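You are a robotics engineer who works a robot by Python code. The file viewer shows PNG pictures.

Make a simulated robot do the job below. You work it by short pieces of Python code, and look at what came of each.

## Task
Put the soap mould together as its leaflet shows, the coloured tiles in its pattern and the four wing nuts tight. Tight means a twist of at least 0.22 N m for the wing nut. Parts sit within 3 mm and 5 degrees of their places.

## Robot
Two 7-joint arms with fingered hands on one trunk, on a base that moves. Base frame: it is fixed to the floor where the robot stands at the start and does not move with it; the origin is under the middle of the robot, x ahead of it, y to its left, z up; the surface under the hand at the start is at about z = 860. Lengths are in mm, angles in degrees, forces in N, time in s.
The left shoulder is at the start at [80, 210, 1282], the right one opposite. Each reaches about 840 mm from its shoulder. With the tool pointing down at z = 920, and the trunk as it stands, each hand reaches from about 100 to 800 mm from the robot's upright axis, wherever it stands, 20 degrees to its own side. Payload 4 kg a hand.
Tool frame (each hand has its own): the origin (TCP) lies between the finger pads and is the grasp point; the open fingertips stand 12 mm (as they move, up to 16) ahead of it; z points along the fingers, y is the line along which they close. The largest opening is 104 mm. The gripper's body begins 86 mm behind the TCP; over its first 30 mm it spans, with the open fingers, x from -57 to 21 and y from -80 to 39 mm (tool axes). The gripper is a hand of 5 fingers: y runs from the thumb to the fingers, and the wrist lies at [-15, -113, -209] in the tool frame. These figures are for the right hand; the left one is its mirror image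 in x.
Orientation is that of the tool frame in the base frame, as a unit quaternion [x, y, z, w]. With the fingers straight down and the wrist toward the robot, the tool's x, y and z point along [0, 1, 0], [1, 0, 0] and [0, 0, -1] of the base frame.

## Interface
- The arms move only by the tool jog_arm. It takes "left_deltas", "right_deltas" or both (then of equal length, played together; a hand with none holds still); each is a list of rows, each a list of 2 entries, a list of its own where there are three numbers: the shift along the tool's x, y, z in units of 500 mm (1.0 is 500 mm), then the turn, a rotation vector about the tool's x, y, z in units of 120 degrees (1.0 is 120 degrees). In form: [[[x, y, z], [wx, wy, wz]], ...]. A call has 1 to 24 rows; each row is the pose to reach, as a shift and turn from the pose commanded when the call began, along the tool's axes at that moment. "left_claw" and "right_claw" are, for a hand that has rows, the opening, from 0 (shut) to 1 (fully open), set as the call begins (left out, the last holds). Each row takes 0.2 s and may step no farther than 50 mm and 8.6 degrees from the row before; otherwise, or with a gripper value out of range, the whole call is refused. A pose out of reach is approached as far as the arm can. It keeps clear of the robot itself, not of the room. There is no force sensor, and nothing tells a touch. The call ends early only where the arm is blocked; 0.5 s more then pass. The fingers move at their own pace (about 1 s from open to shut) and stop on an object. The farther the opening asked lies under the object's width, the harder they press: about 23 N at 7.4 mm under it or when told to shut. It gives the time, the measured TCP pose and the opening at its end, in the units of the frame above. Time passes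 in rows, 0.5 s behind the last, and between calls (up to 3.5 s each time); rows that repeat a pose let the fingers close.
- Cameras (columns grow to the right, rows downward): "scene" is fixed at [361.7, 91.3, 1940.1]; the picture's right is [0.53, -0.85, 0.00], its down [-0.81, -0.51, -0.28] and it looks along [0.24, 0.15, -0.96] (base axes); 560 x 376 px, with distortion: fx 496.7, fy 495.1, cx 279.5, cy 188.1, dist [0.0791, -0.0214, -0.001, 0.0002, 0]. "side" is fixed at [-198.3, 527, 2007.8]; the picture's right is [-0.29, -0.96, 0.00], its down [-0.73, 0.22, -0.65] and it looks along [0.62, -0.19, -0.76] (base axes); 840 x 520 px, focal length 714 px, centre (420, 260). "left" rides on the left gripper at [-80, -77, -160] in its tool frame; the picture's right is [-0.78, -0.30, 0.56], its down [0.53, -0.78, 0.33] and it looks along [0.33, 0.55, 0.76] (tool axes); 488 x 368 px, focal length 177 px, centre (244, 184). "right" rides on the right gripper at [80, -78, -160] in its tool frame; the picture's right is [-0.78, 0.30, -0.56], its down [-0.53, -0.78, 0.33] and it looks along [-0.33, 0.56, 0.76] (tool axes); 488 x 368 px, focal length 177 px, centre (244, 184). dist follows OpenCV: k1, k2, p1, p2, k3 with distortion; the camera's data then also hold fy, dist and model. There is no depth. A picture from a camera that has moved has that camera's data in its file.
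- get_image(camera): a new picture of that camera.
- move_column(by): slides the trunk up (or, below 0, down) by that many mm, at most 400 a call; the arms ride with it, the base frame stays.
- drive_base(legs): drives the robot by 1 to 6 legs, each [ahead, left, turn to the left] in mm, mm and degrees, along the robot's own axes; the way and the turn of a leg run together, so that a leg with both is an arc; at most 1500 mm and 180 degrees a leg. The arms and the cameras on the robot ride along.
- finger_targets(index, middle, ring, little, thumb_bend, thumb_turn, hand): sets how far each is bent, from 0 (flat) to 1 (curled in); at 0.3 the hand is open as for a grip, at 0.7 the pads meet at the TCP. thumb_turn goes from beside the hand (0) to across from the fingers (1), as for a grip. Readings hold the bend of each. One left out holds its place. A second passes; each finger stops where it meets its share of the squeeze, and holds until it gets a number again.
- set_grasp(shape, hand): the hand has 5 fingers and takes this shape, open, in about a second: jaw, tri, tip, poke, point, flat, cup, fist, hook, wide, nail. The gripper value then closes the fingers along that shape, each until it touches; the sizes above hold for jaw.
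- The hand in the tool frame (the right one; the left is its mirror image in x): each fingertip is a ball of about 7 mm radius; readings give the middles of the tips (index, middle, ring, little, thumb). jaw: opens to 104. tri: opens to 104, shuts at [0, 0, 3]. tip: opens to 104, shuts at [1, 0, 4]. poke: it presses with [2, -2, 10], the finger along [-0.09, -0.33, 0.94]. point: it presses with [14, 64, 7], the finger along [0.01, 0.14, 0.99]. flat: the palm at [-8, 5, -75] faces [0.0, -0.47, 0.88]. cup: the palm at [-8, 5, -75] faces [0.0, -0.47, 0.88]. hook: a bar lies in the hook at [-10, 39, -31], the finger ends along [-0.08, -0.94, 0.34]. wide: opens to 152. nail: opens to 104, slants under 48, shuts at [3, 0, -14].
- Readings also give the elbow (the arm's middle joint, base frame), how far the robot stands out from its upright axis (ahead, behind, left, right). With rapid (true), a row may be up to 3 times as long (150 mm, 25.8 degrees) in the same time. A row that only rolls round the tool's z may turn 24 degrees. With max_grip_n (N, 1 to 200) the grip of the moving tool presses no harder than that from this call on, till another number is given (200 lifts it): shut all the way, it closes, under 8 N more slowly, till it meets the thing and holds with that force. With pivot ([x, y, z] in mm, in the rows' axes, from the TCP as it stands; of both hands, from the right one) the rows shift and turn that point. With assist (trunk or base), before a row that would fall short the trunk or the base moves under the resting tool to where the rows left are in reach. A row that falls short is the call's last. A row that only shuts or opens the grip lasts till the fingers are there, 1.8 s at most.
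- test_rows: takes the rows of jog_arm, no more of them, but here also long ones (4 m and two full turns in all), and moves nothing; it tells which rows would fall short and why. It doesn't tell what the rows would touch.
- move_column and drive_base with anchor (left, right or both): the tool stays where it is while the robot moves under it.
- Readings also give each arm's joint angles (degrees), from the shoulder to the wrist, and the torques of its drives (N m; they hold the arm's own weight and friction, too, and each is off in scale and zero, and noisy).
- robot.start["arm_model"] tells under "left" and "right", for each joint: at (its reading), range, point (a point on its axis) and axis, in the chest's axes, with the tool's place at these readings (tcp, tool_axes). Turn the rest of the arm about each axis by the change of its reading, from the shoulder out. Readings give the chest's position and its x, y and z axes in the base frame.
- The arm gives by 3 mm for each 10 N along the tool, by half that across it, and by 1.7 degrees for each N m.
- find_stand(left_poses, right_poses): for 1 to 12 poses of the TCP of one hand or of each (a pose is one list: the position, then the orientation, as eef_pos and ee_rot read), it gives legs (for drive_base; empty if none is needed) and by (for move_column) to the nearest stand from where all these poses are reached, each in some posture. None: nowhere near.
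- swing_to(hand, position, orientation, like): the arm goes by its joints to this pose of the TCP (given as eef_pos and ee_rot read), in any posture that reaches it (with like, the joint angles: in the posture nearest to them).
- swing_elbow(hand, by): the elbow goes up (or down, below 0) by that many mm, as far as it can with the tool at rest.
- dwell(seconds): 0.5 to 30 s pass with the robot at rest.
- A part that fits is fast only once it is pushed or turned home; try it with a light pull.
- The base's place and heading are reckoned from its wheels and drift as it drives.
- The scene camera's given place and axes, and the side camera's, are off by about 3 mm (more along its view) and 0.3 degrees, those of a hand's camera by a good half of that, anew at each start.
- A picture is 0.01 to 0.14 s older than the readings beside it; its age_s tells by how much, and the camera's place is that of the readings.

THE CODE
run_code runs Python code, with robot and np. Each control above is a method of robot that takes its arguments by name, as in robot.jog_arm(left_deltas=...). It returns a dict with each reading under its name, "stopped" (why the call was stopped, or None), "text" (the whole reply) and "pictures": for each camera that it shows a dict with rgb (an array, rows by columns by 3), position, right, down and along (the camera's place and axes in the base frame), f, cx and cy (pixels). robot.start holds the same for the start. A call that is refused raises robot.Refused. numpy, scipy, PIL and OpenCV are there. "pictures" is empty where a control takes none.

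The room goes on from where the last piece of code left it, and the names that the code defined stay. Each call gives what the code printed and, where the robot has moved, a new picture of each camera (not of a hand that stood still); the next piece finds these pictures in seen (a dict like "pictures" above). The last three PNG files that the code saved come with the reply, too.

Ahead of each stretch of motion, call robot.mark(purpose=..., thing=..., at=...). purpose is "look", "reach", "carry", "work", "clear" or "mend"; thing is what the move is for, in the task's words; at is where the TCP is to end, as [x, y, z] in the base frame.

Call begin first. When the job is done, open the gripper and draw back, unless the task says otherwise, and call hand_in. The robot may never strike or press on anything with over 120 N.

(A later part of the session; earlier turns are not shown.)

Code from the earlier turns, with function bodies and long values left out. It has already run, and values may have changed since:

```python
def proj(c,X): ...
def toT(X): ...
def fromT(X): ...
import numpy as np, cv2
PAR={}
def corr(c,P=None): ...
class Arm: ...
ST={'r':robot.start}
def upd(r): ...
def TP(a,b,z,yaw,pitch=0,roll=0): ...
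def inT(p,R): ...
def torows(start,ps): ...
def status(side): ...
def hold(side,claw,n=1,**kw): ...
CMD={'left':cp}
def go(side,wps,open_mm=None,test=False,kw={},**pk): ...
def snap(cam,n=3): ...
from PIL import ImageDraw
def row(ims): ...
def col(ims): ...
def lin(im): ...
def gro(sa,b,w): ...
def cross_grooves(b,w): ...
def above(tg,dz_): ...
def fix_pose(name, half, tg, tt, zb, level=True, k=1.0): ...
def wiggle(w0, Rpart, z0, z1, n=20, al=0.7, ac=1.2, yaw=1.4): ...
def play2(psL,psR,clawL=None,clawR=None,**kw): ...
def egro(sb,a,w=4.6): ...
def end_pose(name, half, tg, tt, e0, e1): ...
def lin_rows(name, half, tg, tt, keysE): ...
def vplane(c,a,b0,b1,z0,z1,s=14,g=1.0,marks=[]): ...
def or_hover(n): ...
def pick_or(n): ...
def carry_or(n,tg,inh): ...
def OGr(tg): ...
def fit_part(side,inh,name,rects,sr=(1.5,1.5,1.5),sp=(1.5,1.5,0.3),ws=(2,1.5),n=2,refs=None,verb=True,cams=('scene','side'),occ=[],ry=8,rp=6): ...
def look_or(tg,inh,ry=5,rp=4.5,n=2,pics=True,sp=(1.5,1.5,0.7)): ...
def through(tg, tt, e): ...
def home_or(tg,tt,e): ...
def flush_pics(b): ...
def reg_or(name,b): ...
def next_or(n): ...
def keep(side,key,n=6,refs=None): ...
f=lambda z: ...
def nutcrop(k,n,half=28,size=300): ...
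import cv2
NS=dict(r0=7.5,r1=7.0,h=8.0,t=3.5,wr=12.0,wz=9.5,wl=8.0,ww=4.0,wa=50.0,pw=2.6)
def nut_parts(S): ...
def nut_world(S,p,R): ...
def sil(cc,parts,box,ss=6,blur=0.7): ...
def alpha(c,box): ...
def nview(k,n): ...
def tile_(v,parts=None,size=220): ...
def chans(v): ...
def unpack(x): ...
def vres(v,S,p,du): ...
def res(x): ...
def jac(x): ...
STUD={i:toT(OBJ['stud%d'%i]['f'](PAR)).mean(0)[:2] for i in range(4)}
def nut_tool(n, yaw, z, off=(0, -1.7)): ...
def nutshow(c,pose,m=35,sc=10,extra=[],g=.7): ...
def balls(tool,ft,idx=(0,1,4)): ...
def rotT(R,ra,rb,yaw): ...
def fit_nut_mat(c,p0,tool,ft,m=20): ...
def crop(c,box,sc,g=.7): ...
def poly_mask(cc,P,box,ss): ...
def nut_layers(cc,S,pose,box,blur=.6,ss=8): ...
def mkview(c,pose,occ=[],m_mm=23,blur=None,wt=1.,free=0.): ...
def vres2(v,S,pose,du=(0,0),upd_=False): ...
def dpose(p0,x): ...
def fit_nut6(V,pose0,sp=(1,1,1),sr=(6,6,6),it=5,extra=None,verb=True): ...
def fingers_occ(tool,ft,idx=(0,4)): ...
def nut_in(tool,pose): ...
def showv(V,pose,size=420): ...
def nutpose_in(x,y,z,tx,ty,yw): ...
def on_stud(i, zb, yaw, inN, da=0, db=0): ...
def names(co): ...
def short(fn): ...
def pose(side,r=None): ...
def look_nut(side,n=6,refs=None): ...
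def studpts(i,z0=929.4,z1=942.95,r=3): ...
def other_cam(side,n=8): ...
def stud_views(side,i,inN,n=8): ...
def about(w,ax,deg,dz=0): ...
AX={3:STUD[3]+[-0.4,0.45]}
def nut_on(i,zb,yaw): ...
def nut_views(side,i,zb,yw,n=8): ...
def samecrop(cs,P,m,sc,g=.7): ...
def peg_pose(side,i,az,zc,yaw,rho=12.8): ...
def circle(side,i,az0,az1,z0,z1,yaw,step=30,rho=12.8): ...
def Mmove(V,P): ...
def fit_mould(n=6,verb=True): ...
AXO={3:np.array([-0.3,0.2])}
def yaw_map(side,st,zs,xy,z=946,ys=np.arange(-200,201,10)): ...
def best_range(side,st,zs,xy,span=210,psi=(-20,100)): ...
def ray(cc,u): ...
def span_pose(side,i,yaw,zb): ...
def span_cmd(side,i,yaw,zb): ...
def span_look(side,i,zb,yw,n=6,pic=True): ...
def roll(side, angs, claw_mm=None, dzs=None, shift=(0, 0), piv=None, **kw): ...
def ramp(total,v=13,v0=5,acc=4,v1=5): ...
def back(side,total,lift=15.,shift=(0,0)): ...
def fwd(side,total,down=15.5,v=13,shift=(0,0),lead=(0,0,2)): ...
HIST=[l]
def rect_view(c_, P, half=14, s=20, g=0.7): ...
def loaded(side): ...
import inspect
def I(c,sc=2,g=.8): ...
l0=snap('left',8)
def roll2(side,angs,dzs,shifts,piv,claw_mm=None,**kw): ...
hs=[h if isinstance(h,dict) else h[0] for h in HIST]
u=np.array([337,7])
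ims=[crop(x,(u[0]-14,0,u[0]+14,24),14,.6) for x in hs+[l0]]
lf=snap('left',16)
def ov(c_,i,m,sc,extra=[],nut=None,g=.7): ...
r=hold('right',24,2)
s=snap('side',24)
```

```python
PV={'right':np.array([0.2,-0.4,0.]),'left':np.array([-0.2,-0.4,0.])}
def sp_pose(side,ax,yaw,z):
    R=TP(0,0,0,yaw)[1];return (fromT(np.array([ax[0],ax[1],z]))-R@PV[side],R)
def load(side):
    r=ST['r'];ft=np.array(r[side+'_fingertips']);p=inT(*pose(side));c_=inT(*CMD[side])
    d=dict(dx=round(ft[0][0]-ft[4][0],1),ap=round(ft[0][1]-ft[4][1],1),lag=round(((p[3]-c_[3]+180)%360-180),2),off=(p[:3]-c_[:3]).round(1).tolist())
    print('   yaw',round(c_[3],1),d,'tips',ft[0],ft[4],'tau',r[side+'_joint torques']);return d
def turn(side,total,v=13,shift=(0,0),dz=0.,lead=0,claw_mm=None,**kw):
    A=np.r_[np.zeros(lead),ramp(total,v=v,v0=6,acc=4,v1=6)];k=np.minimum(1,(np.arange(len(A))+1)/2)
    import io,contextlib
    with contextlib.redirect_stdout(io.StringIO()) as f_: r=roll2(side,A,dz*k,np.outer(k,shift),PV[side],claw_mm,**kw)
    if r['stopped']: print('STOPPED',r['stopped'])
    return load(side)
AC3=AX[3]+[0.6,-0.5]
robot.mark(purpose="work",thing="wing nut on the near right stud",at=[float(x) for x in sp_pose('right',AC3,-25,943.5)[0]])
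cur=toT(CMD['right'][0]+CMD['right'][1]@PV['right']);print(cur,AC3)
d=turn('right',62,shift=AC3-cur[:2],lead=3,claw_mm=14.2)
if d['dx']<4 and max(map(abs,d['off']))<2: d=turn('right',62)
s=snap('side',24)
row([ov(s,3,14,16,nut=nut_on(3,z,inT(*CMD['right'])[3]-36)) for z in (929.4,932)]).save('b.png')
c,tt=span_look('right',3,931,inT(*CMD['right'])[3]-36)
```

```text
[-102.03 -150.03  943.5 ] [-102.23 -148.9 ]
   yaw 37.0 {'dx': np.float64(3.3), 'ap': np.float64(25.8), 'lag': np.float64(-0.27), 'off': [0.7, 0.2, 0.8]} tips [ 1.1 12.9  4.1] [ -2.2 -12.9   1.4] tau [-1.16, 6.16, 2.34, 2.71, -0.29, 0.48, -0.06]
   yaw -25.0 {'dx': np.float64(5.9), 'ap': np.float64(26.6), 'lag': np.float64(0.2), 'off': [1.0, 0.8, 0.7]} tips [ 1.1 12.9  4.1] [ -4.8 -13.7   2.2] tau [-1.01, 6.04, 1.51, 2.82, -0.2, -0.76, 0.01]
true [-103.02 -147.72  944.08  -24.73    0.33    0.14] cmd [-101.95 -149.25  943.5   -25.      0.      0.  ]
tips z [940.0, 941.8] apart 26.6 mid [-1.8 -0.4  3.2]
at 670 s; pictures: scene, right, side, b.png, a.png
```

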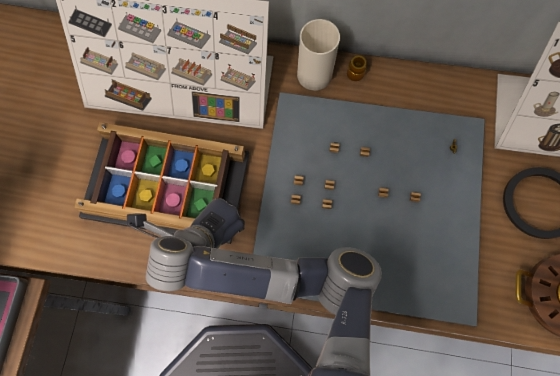

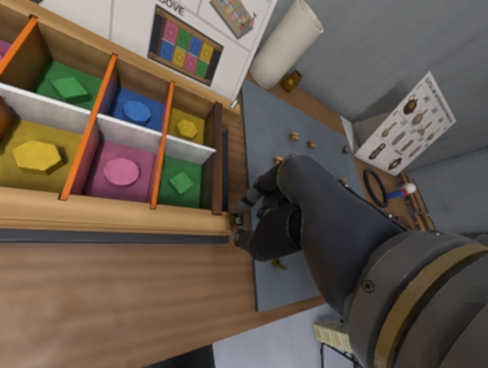

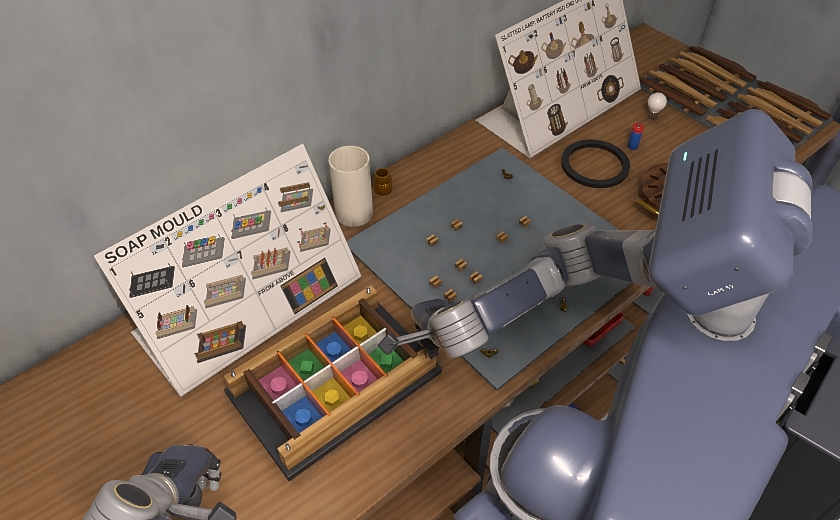

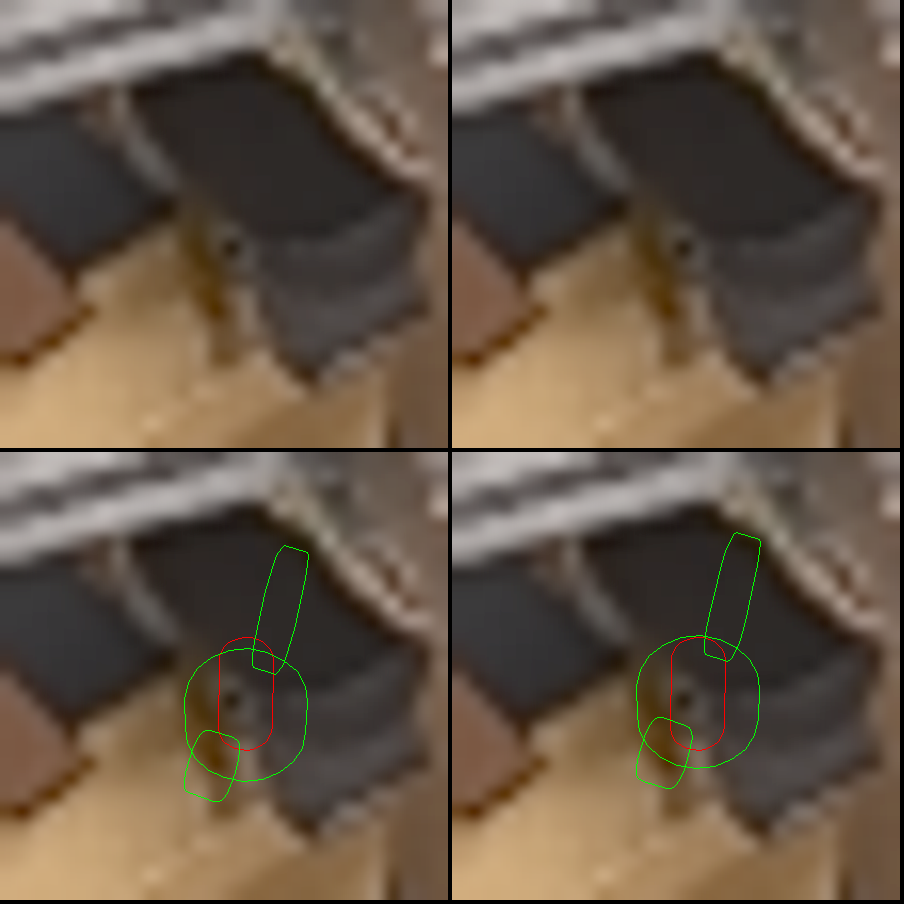

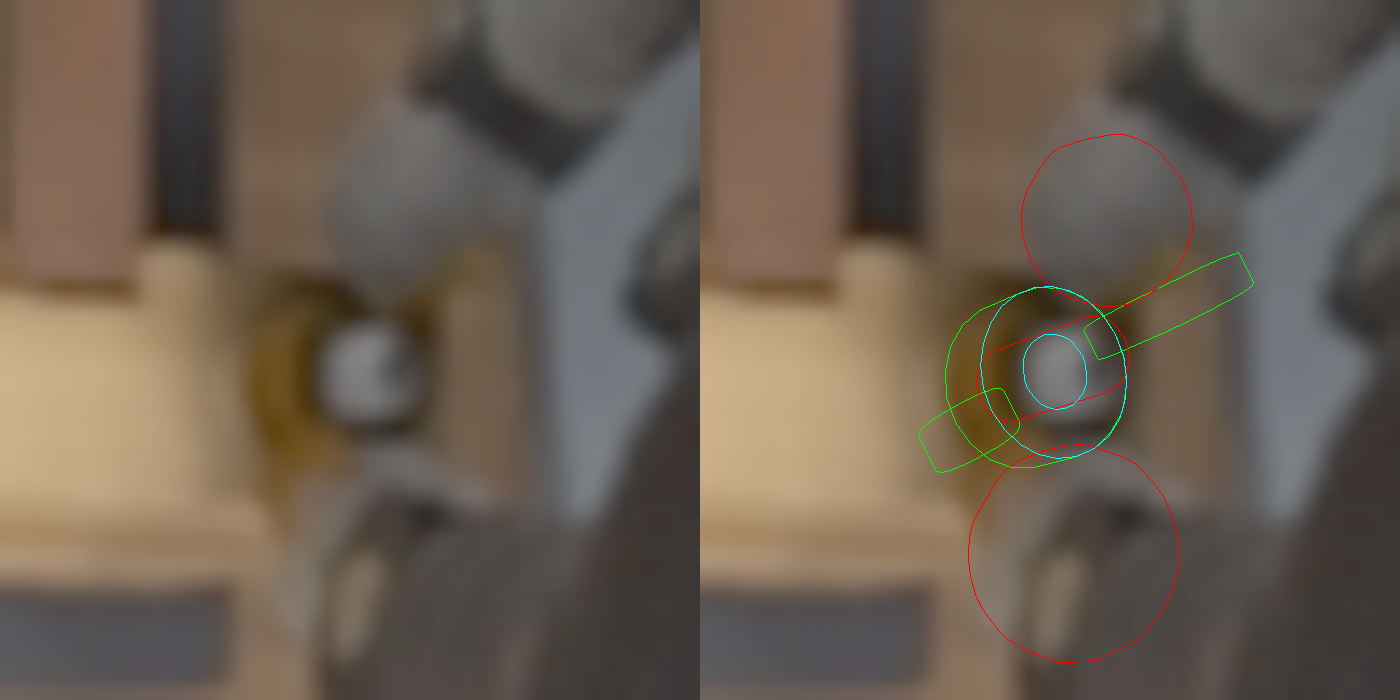

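```python
robot.mark(purpose="reach",thing="wing nut on the near right stud",at=[float(x) for x in sp_pose('right',AC3,62,961)[0]])
A=-np.r_[8,8+ramp(87-8,v=23.5,v0=12,acc=8,v1=8)]
r=roll2('right',A,np.full(len(A),-17.),np.zeros((len(A),2)),PV['right'],claw_mm=22)
c0,tt=span_look('right',3,931,-42);s=snap('side',24)
r=upd(robot.finger_targets(index=0.45,middle=0.69,thumb_bend=0.69,thumb_turn=0.86,hand='right'))
print(r['right_fingertips'],r['right_bend'],r['right_grip_width'])
row([ov(s,3,14,16,nut=nut_on(3,z,-42)) for z in (929.4,932)]).save('b.png')
```

```text
t=671.3 right T [-101.05 -147.1   960.6    62.14    0.41    0.06] w 17.9 q [40.8, 67.9, -98.9, 106.9, 54.1, -52.8, 19.9] elbowT [-184. -559. 1171.] stopped None
  cmd [-101.86 -148.64  960.5    62.      0.      0.  ] tau [0.06, 6.59, 3.53, 2.14, -0.09, 0.88, -0.1] tips [-0.1, 18.0, 3.9] [-0.5, -19.5, 4.0]
true [-103.39 -146.69  962.4    62.22    0.75   -0.18] cmd [-101.86 -148.64  960.5    62.      0.      0.  ]
tips z [958.6, 958.3] apart 37.5 mid [-0.3 -0.8  4. ]
[[6.1, 39.4, 3.9], [-8.9, -4.5, -30.4], [-24.9, -6.9, -55.7], [-36.2, -9.1, -61.9], [17.4, -11.5, 3.3]] [0.45, 0.84, 0.95, 0.96, 0.69, 0.91] 37.3
at 673 s; pictures: scene, right, side, a.png, b.png
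```

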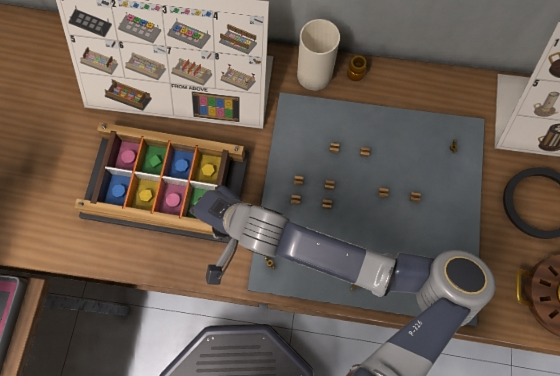

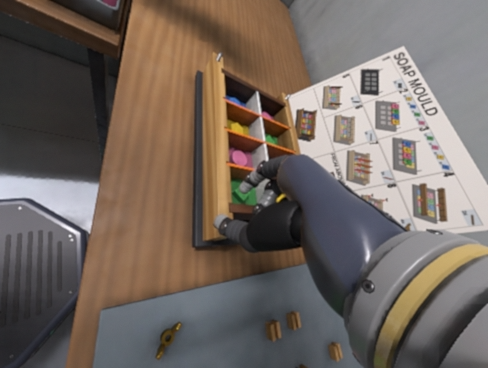

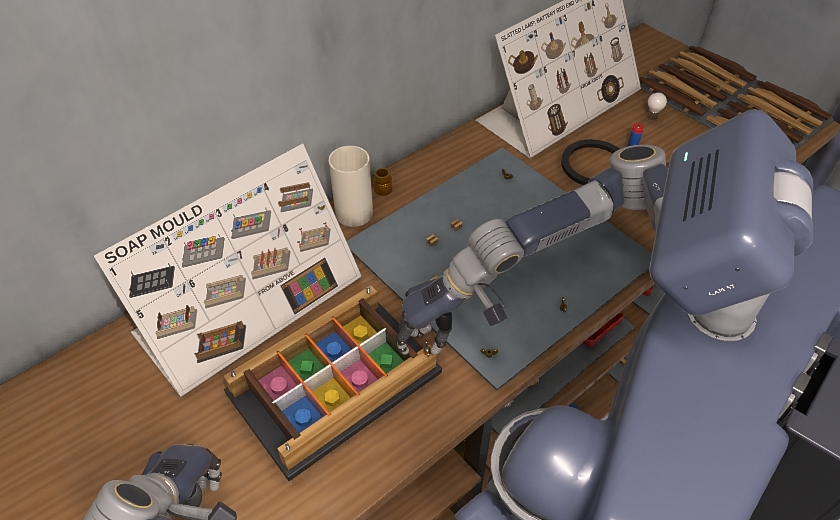

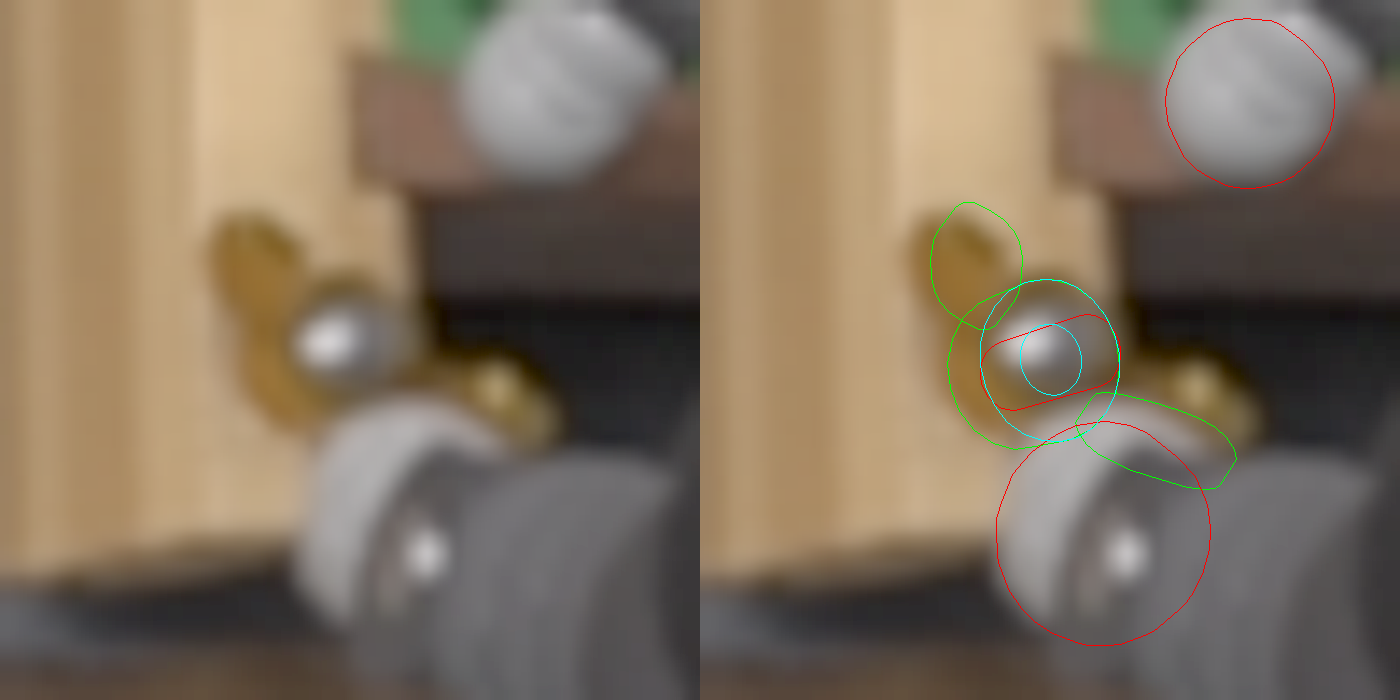

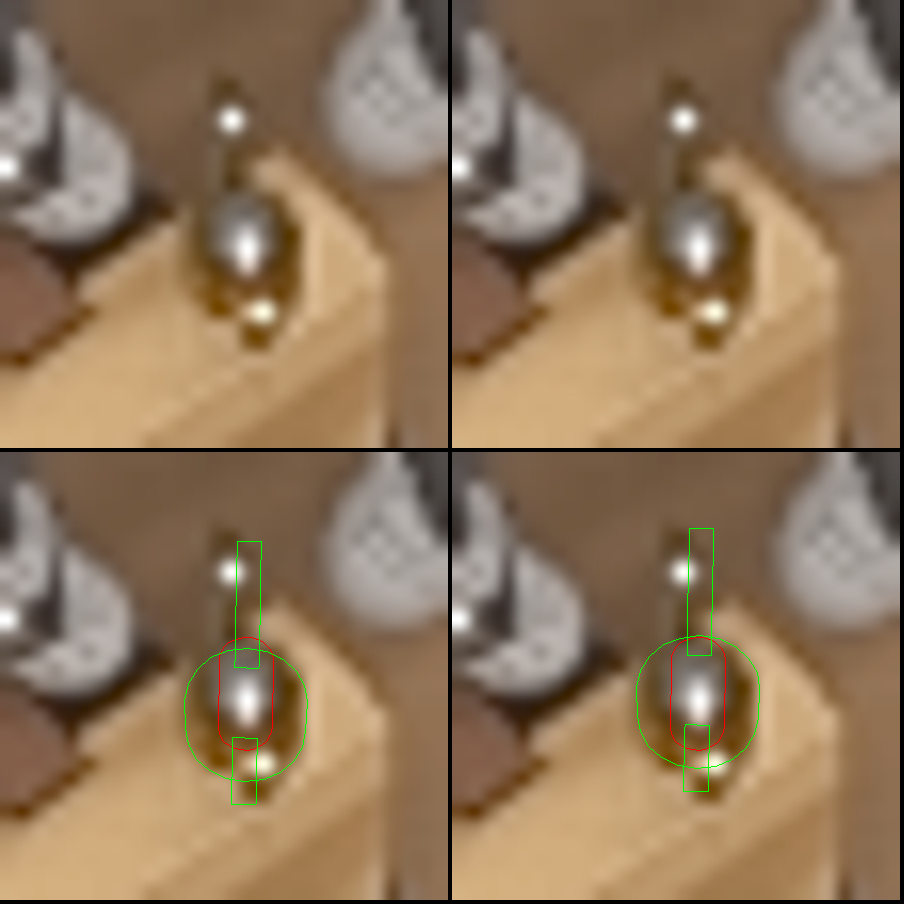

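```python
r=robot.get_image(camera='right');print(r['text'][:1500])
I(r['pictures']['right'],3).crop((500,400,1100,900)).save('a.png')
```

```text
taken
at 673 s; pictures: a.png
```

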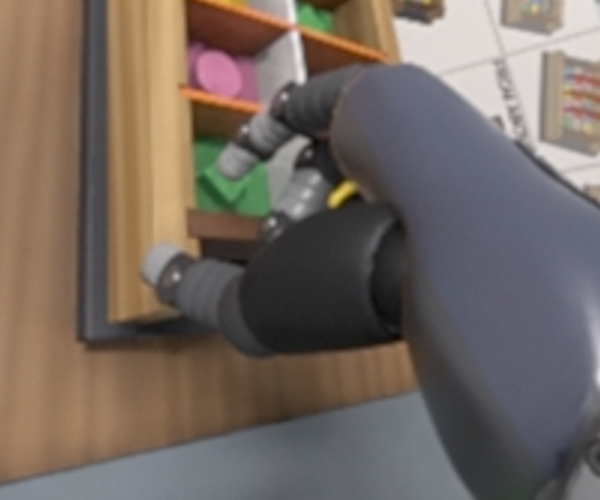

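```python
r=upd(robot.finger_targets(middle=0.68,thumb_turn=0.885,hand='right'))
print(r['right_fingertips'],r['right_bend'],r['right_grip_width'],r['right_shape'],r['time'])
```

```text
[[6.1, 39.4, 3.9], [-10.0, -1.4, -12.9], [-24.9, -6.9, -55.7], [-36.2, -9.1, -61.9], [13.4, -11.3, 3.2]] [0.45, 0.77, 0.95, 0.96, 0.69, 0.93] 35.9 fingers 673.9
at 674 s; pictures: scene, side
```

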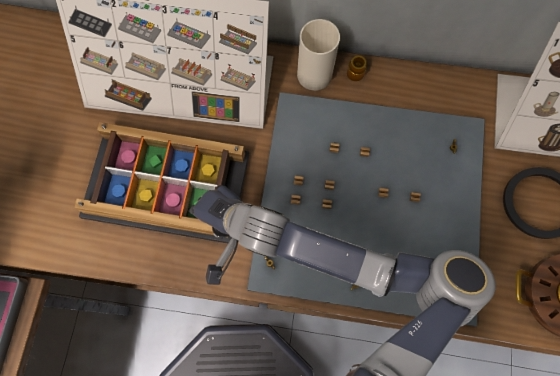

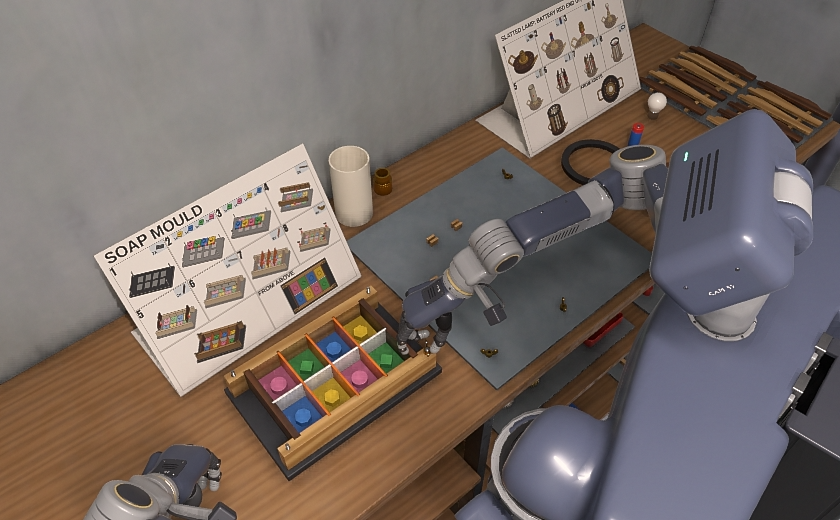

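```python
r=upd(robot.finger_targets(middle=0.66,hand='right'))
print(r['right_fingertips'],r['right_bend'],r['right_grip_width'],r['right_shape'],r['time'])
```

```text
[[6.1, 39.4, 3.9], [-11.1, 11.9, 3.3], [-24.9, -6.9, -55.7], [-36.2, -9.1, -61.9], [13.4, -11.3, 3.2]] [0.45, 0.67, 0.95, 0.96, 0.69, 0.93] 35.9 fingers 675.1
at 675 s; pictures: scene, side
```

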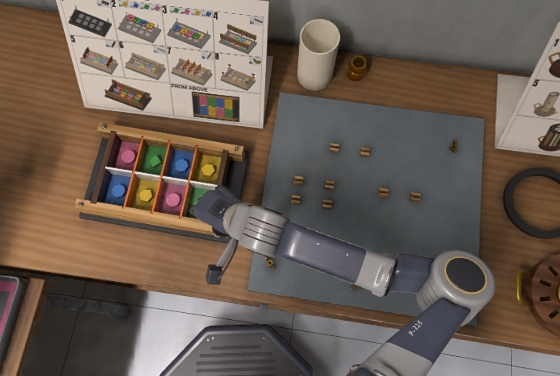

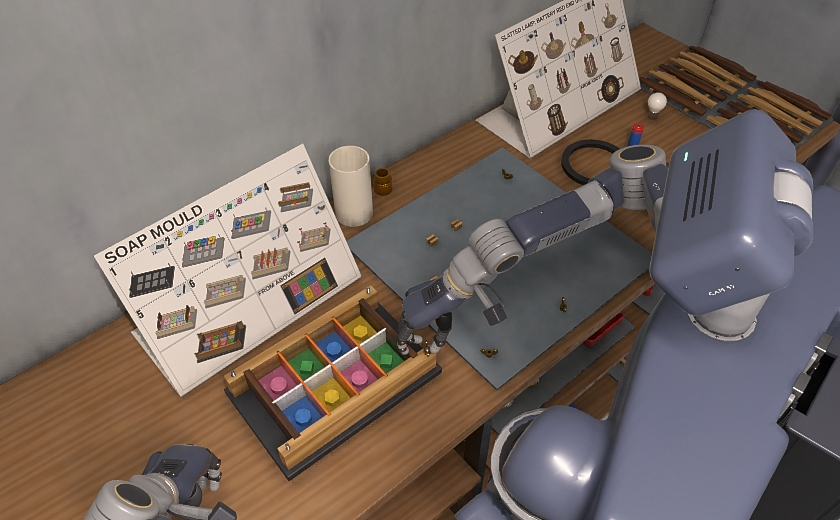

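```python
r=upd(robot.finger_targets(middle=0.695,thumb_bend=0.71,thumb_turn=0.9,hand='right'))
print(r['right_fingertips'],r['right_bend'],r['right_grip_width'],r['right_shape'],r['time'])
ft=np.array(r['right_fingertips']);PV['right']=np.r_[(ft[1]+ft[4])[:2]/2,0];print(PV,np.linalg.norm(ft[1]-ft[4]))
ws=[sp_pose('right',AC3,y,943.5) for y in (70,30,-10,-30,-45,-60)]
rr=robot.test_rows(right_deltas=torows(CMD['right'],ws));print(rr['text'][:600])
```

```text
[[6.1, 39.4, 3.9], [-11.4, 8.5, 3.9], [-24.9, -6.9, -55.7], [-36.2, -9.1, -61.9], [12.6, -8.7, 3.0]] [0.45, 0.69, 0.95, 0.96, 0.72, 0.95] 33.2 fingers 676.0
{'right': array([ 0.6, -0.1,  0. ]), 'left': array([-0.2, -0.4,  0. ])} 29.540649958997175
every row is in reach
right fingertips at the last pose, as now bent (base frame): [[511.0, 286.0, 939.0], [476.0, 292.0, 939.0], [455.0, 289.0, 999.0], [447.0, 282.0, 1005.0], [477.0, 320.0, 940.0]]
at 676 s; pictures: scene, right, side
```

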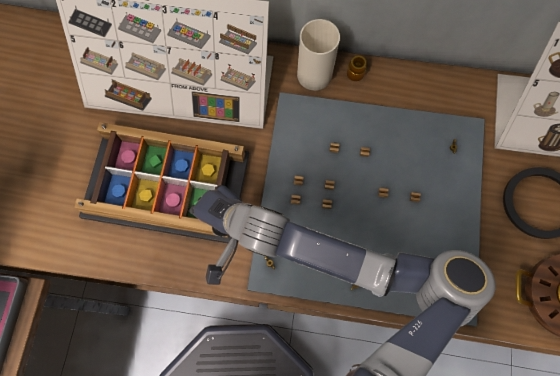

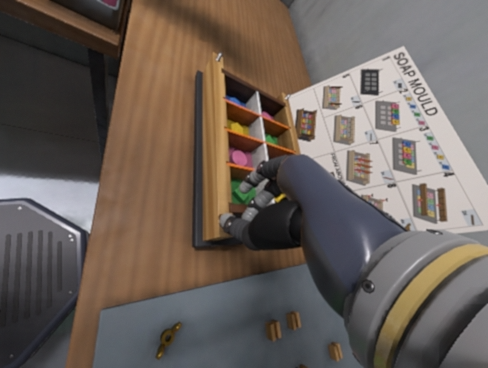

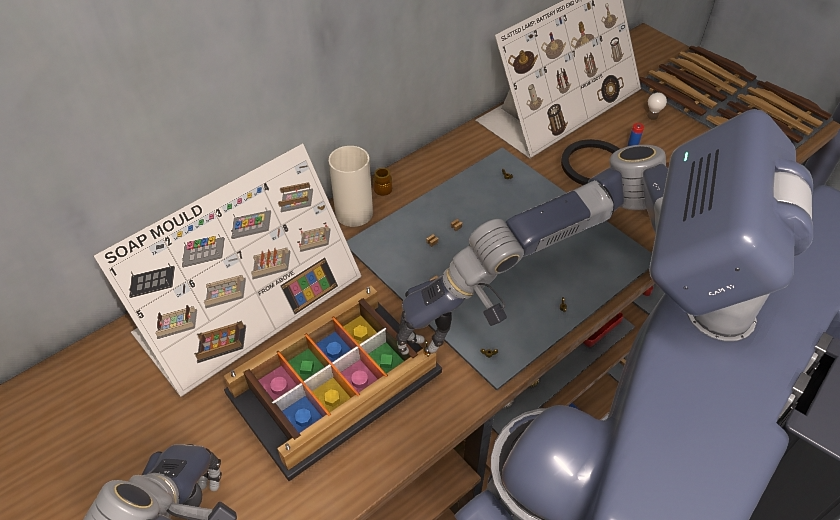

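```python
FT0={'right':np.array(ST['r']['right_fingertips'])};FING={'right':(1,4)}
def load(side):
    r=ST['r'];ft=np.array(r[side+'_fingertips']);p=inT(*pose(side));c_=inT(*CMD[side]);i,j=FING[side];df=ft-FT0[side]
    d=dict(give=round(float(df[i][1]-df[j][1]),1),lag=round(float((p[3]-c_[3]+180)%360-180),2),off=(p[:3]-c_[:3]).round(1).tolist(),tilt=p[4:6].round(2).tolist())
    print('   yaw',round(c_[3],1),d,'d finger',df[i].round(1),'d thumb',df[j].round(1),'tau',r[side+'_joint torques']);return d
AC3=np.array([-101.7,-149.0])
w1=sp_pose('right',AC3,71,956);w2=sp_pose('right',AC3,71,944.3)
robot.mark(purpose="reach",thing="wing nut on the near right stud",at=[float(x) for x in w2[0]])
go('right',[w1,w2],v=6,v0=4,v1=3,rad=3);d=load('right')
robot.mark(purpose="work",thing="wing nut on the near right stud",at=[float(x) for x in sp_pose('right',AC3,-40,944.3)[0]])
for k in range(3):
    if d['give']>1.5 or max(map(abs,d['off']))>2: break
    d=turn('right',37)
s=snap('side',24)
row([ov(s,3,14,16,nut=nut_on(3,z,inT(*CMD['right'])[3]+90)) for z in (929.4,932)]).save('b.png')
c,tt=look_nut('right');nutshow(c,nut_on(3,931,inT(*CMD['right'])[3]+90),m=25,sc=14,extra=[studpts(3)]+balls(tt,ST['r']['right_fingertips'],(1,4)),g=.6).save('a.png')
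```

```text
t=677.3 right T [-100.17 -149.34  942.8    70.97    0.02   -0.26] w 31.6 q [40.8, 69.1, -101.4, 102.3, 63.8, -47.1, 5.0] elbowT [-182. -560. 1177.] stopped None
   yaw 71.0 {'give': -2.6, 'lag': -0.03, 'off': [0.9, -0.2, -1.5], 'tilt': [0.02, -0.26]} d finger [0. 0. 0.] d thumb [ 0.4  2.6 -1.4] tau [-0.27, 6.76, 3.83, 2.07, -0.08, 1.33, -0.06]
   yaw 34.0 {'give': 3.7, 'lag': 0.34, 'off': [0.8, -0.6, -0.5], 'tilt': [-0.09, 0.07]} d finger [-0.6  1.1  0.4] d thumb [-1.3 -2.6  0. ] tau [-1.2, 6.26, 3.56, 2.55, -1.06, 0.9, 0.17]
true [-103.79 -148.98  944.68   34.32    0.38    0.07] cmd [-101.28 -149.44  944.3    34.      0.      0.  ]
at 679 s; pictures: scene, right, side, b.png, a.png
```

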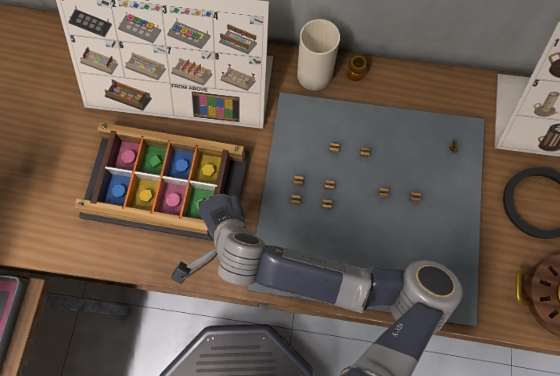

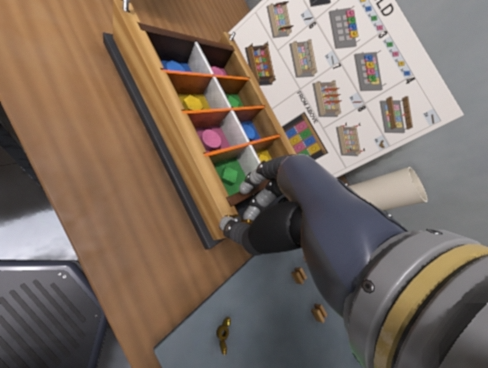

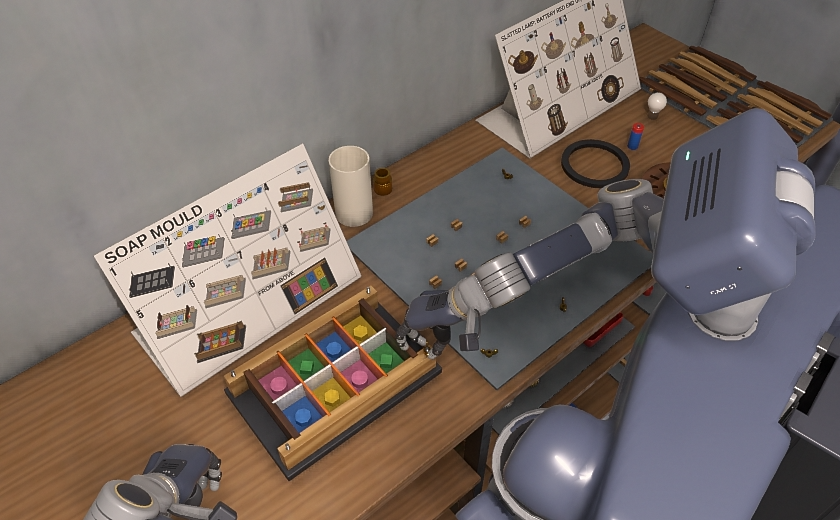

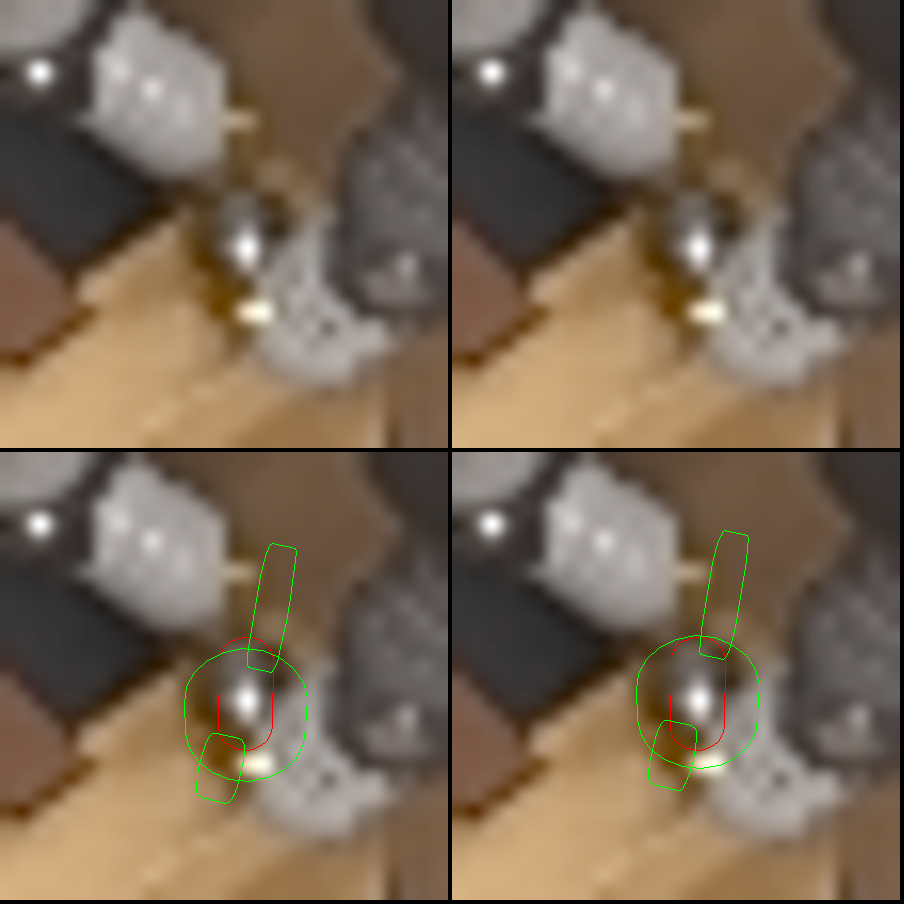

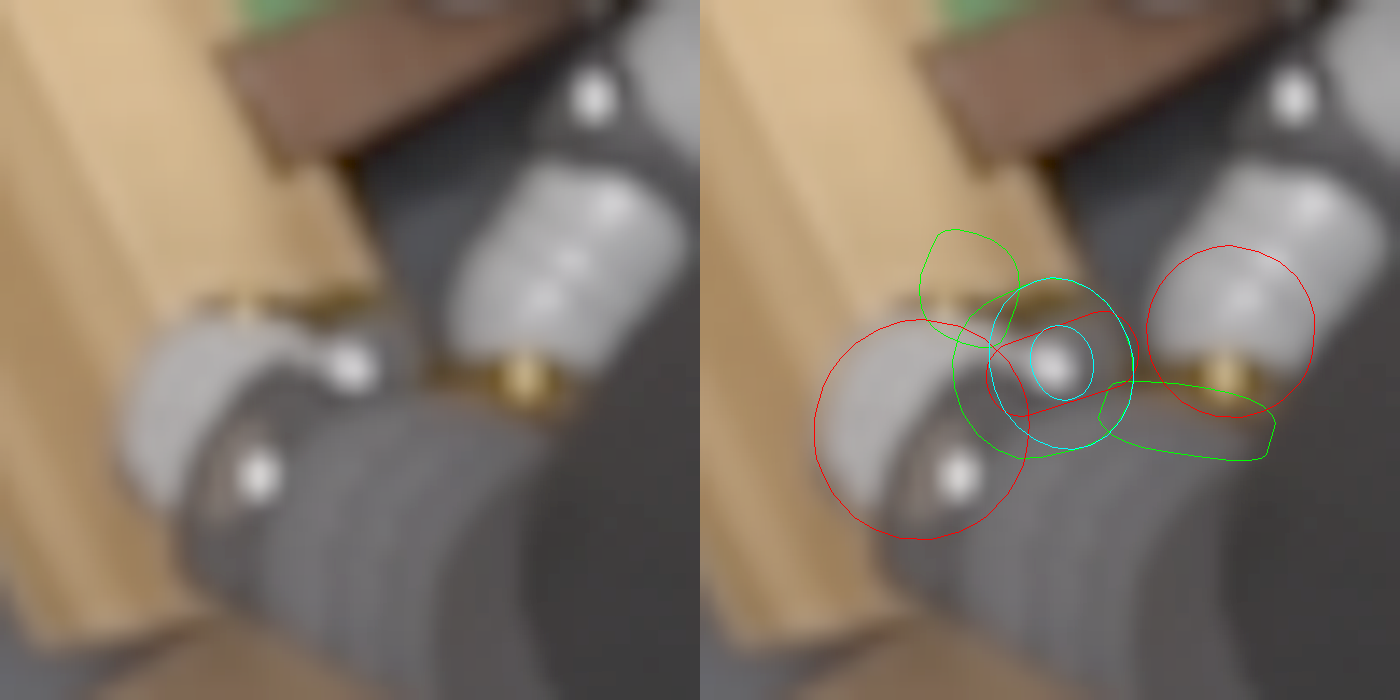

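```python
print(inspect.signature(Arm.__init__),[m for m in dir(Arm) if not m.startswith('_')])
am=robot.start['arm_model']['right'];print(am if len(str(am))<2500 else str(am)[:2500])
s_prev=s
d=turn('right',9)
s=snap('side',24)
row([ov(x,3,14,16,nut=nut_on(3,929.4,-38)) for x in (s_prev,s)]).save('b.png')
```

```text
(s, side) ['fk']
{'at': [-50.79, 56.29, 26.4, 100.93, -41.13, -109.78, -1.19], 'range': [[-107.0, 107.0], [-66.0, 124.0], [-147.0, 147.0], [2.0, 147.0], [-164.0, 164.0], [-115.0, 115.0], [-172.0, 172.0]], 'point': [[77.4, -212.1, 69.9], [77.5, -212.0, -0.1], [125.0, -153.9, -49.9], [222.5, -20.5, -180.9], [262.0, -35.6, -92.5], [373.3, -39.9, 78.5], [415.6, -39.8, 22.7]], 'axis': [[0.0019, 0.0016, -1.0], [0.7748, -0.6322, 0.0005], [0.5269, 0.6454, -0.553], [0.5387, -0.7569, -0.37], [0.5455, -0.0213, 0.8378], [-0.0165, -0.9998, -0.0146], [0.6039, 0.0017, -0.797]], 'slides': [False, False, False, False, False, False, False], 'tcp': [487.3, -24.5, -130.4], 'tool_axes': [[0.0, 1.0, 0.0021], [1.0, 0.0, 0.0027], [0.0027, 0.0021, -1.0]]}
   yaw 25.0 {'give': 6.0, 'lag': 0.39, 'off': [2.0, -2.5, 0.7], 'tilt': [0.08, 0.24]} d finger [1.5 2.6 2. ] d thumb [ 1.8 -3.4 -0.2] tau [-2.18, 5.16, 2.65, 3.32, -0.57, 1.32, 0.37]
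at 680 s; pictures: scene, right, side, b.png
```

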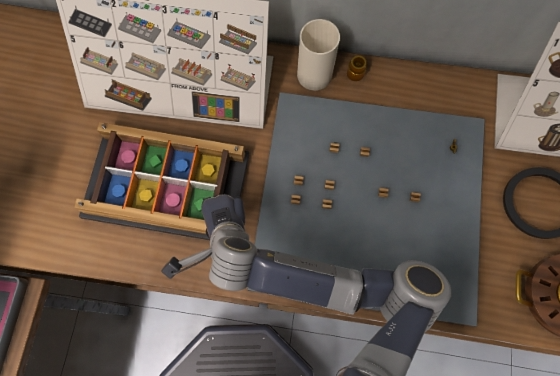

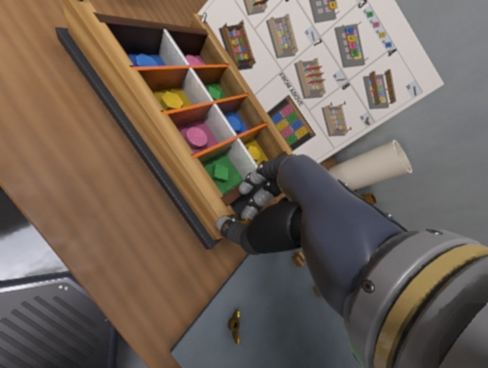

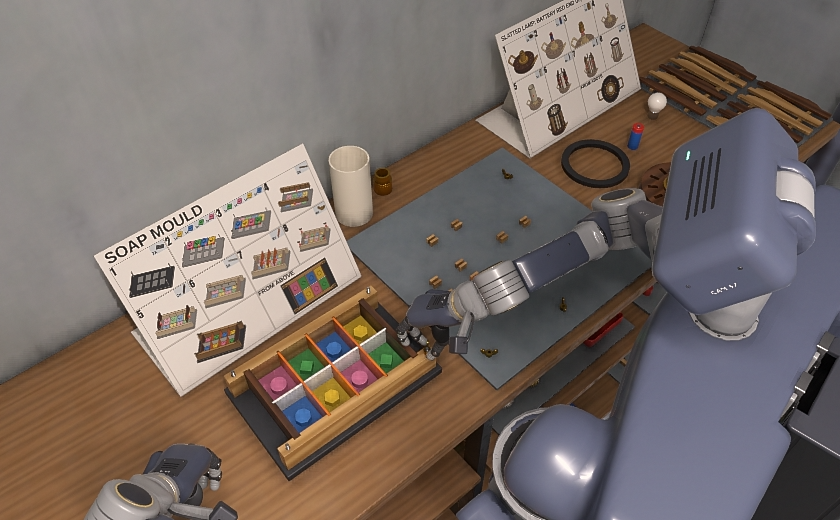

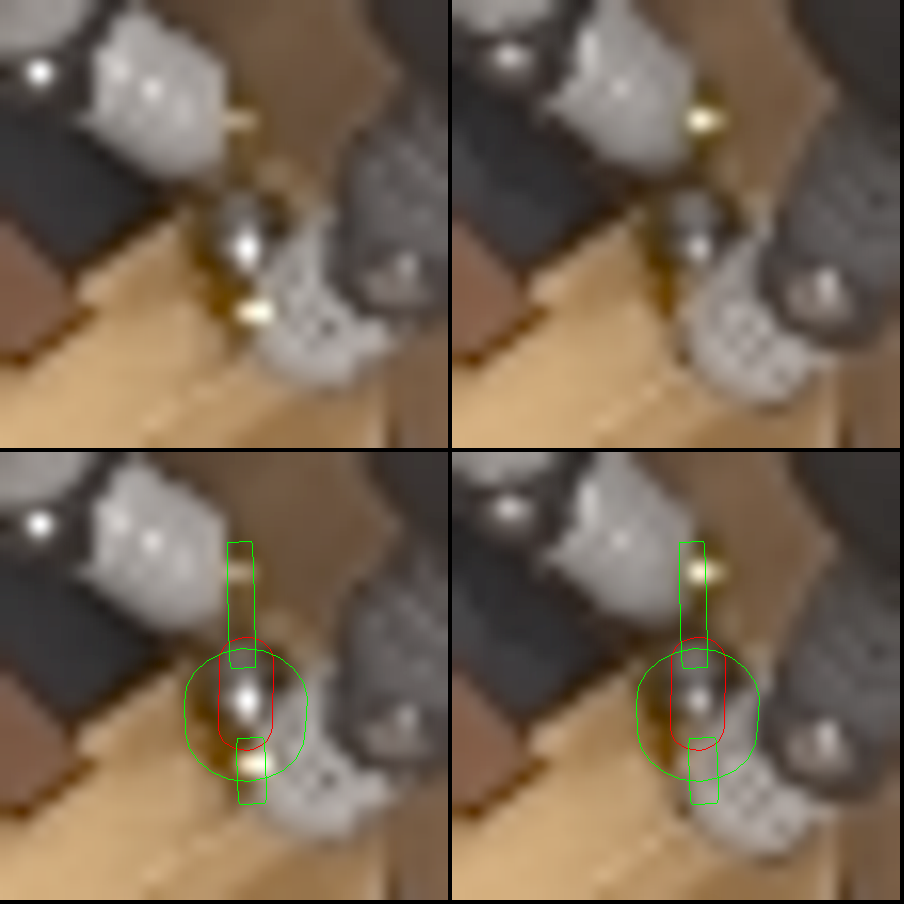

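```python
robot.mark(purpose="work",thing="wing nut on the near right stud",at=[float(x) for x in sp_pose('right',AC3,41,944.3)[0]])
d=turn('right',-16,max_grip_n=15);print(ST['r']['right_fingertips'])
s1=snap('side',16)
r=upd(robot.finger_targets(middle=0.75,thumb_bend=0.77,hand='right'));d=load('right');print(r['right_fingertips'],r['right_bend'],r['time'])
s2=snap('side',16)
row([ov(x,3,14,16,nut=nut_on(3,929.4,-42)) for x in (s,s1,s2)]).save('b.png')
c,tt=look_nut('right');nutshow(c,nut_on(3,931,-42),m=25,sc=14,extra=[studpts(3)]+balls(tt,ST['r']['right_fingertips'],(1,4)),g=.6).save('a.png')
```

```text
yaw 41.0 {'give': -1.9, 'lag': 0.09, 'off': [0.7, -1.3, -1.9], 'tilt': [0.3, -0.36]} d finger [ 2.4 -2.9  0.4] d thumb [ 4.5 -1.  -1.8] tau [-1.32, 6.06, 3.31, 4.07, -0.2, 1.7, 0.17]
[[6.1, 39.4, 3.9], [-9.0, 5.6, 4.3], [-24.9, -6.9, -55.7], [-36.2, -9.1, -61.9], [17.1, -9.7, 1.2]]
   yaw 41.0 {'give': -2.2, 'lag': 0.09, 'off': [1.0, -1.8, -1.5], 'tilt': [0.37, -0.27]} d finger [ 0.9 -1.7  0.4] d thumb [ 3.8  0.5 -0.9] tau [-1.05, 6.37, 3.35, 3.46, -0.44, 1.38, 0.13]
[[6.1, 39.4, 3.9], [-10.5, 6.8, 4.3], [-24.9, -6.9, -55.7], [-36.2, -9.1, -61.9], [16.4, -8.2, 2.1]] [0.45, 0.7, 0.95, 0.96, 0.69, 0.93] 681.4
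true [-102.37 -149.24  944.96   41.09    0.68   -0.41] cmd [-101.23 -149.39  944.3    41.      0.      0.  ]
at 681 s; pictures: scene, right, side, b.png, a.png
```

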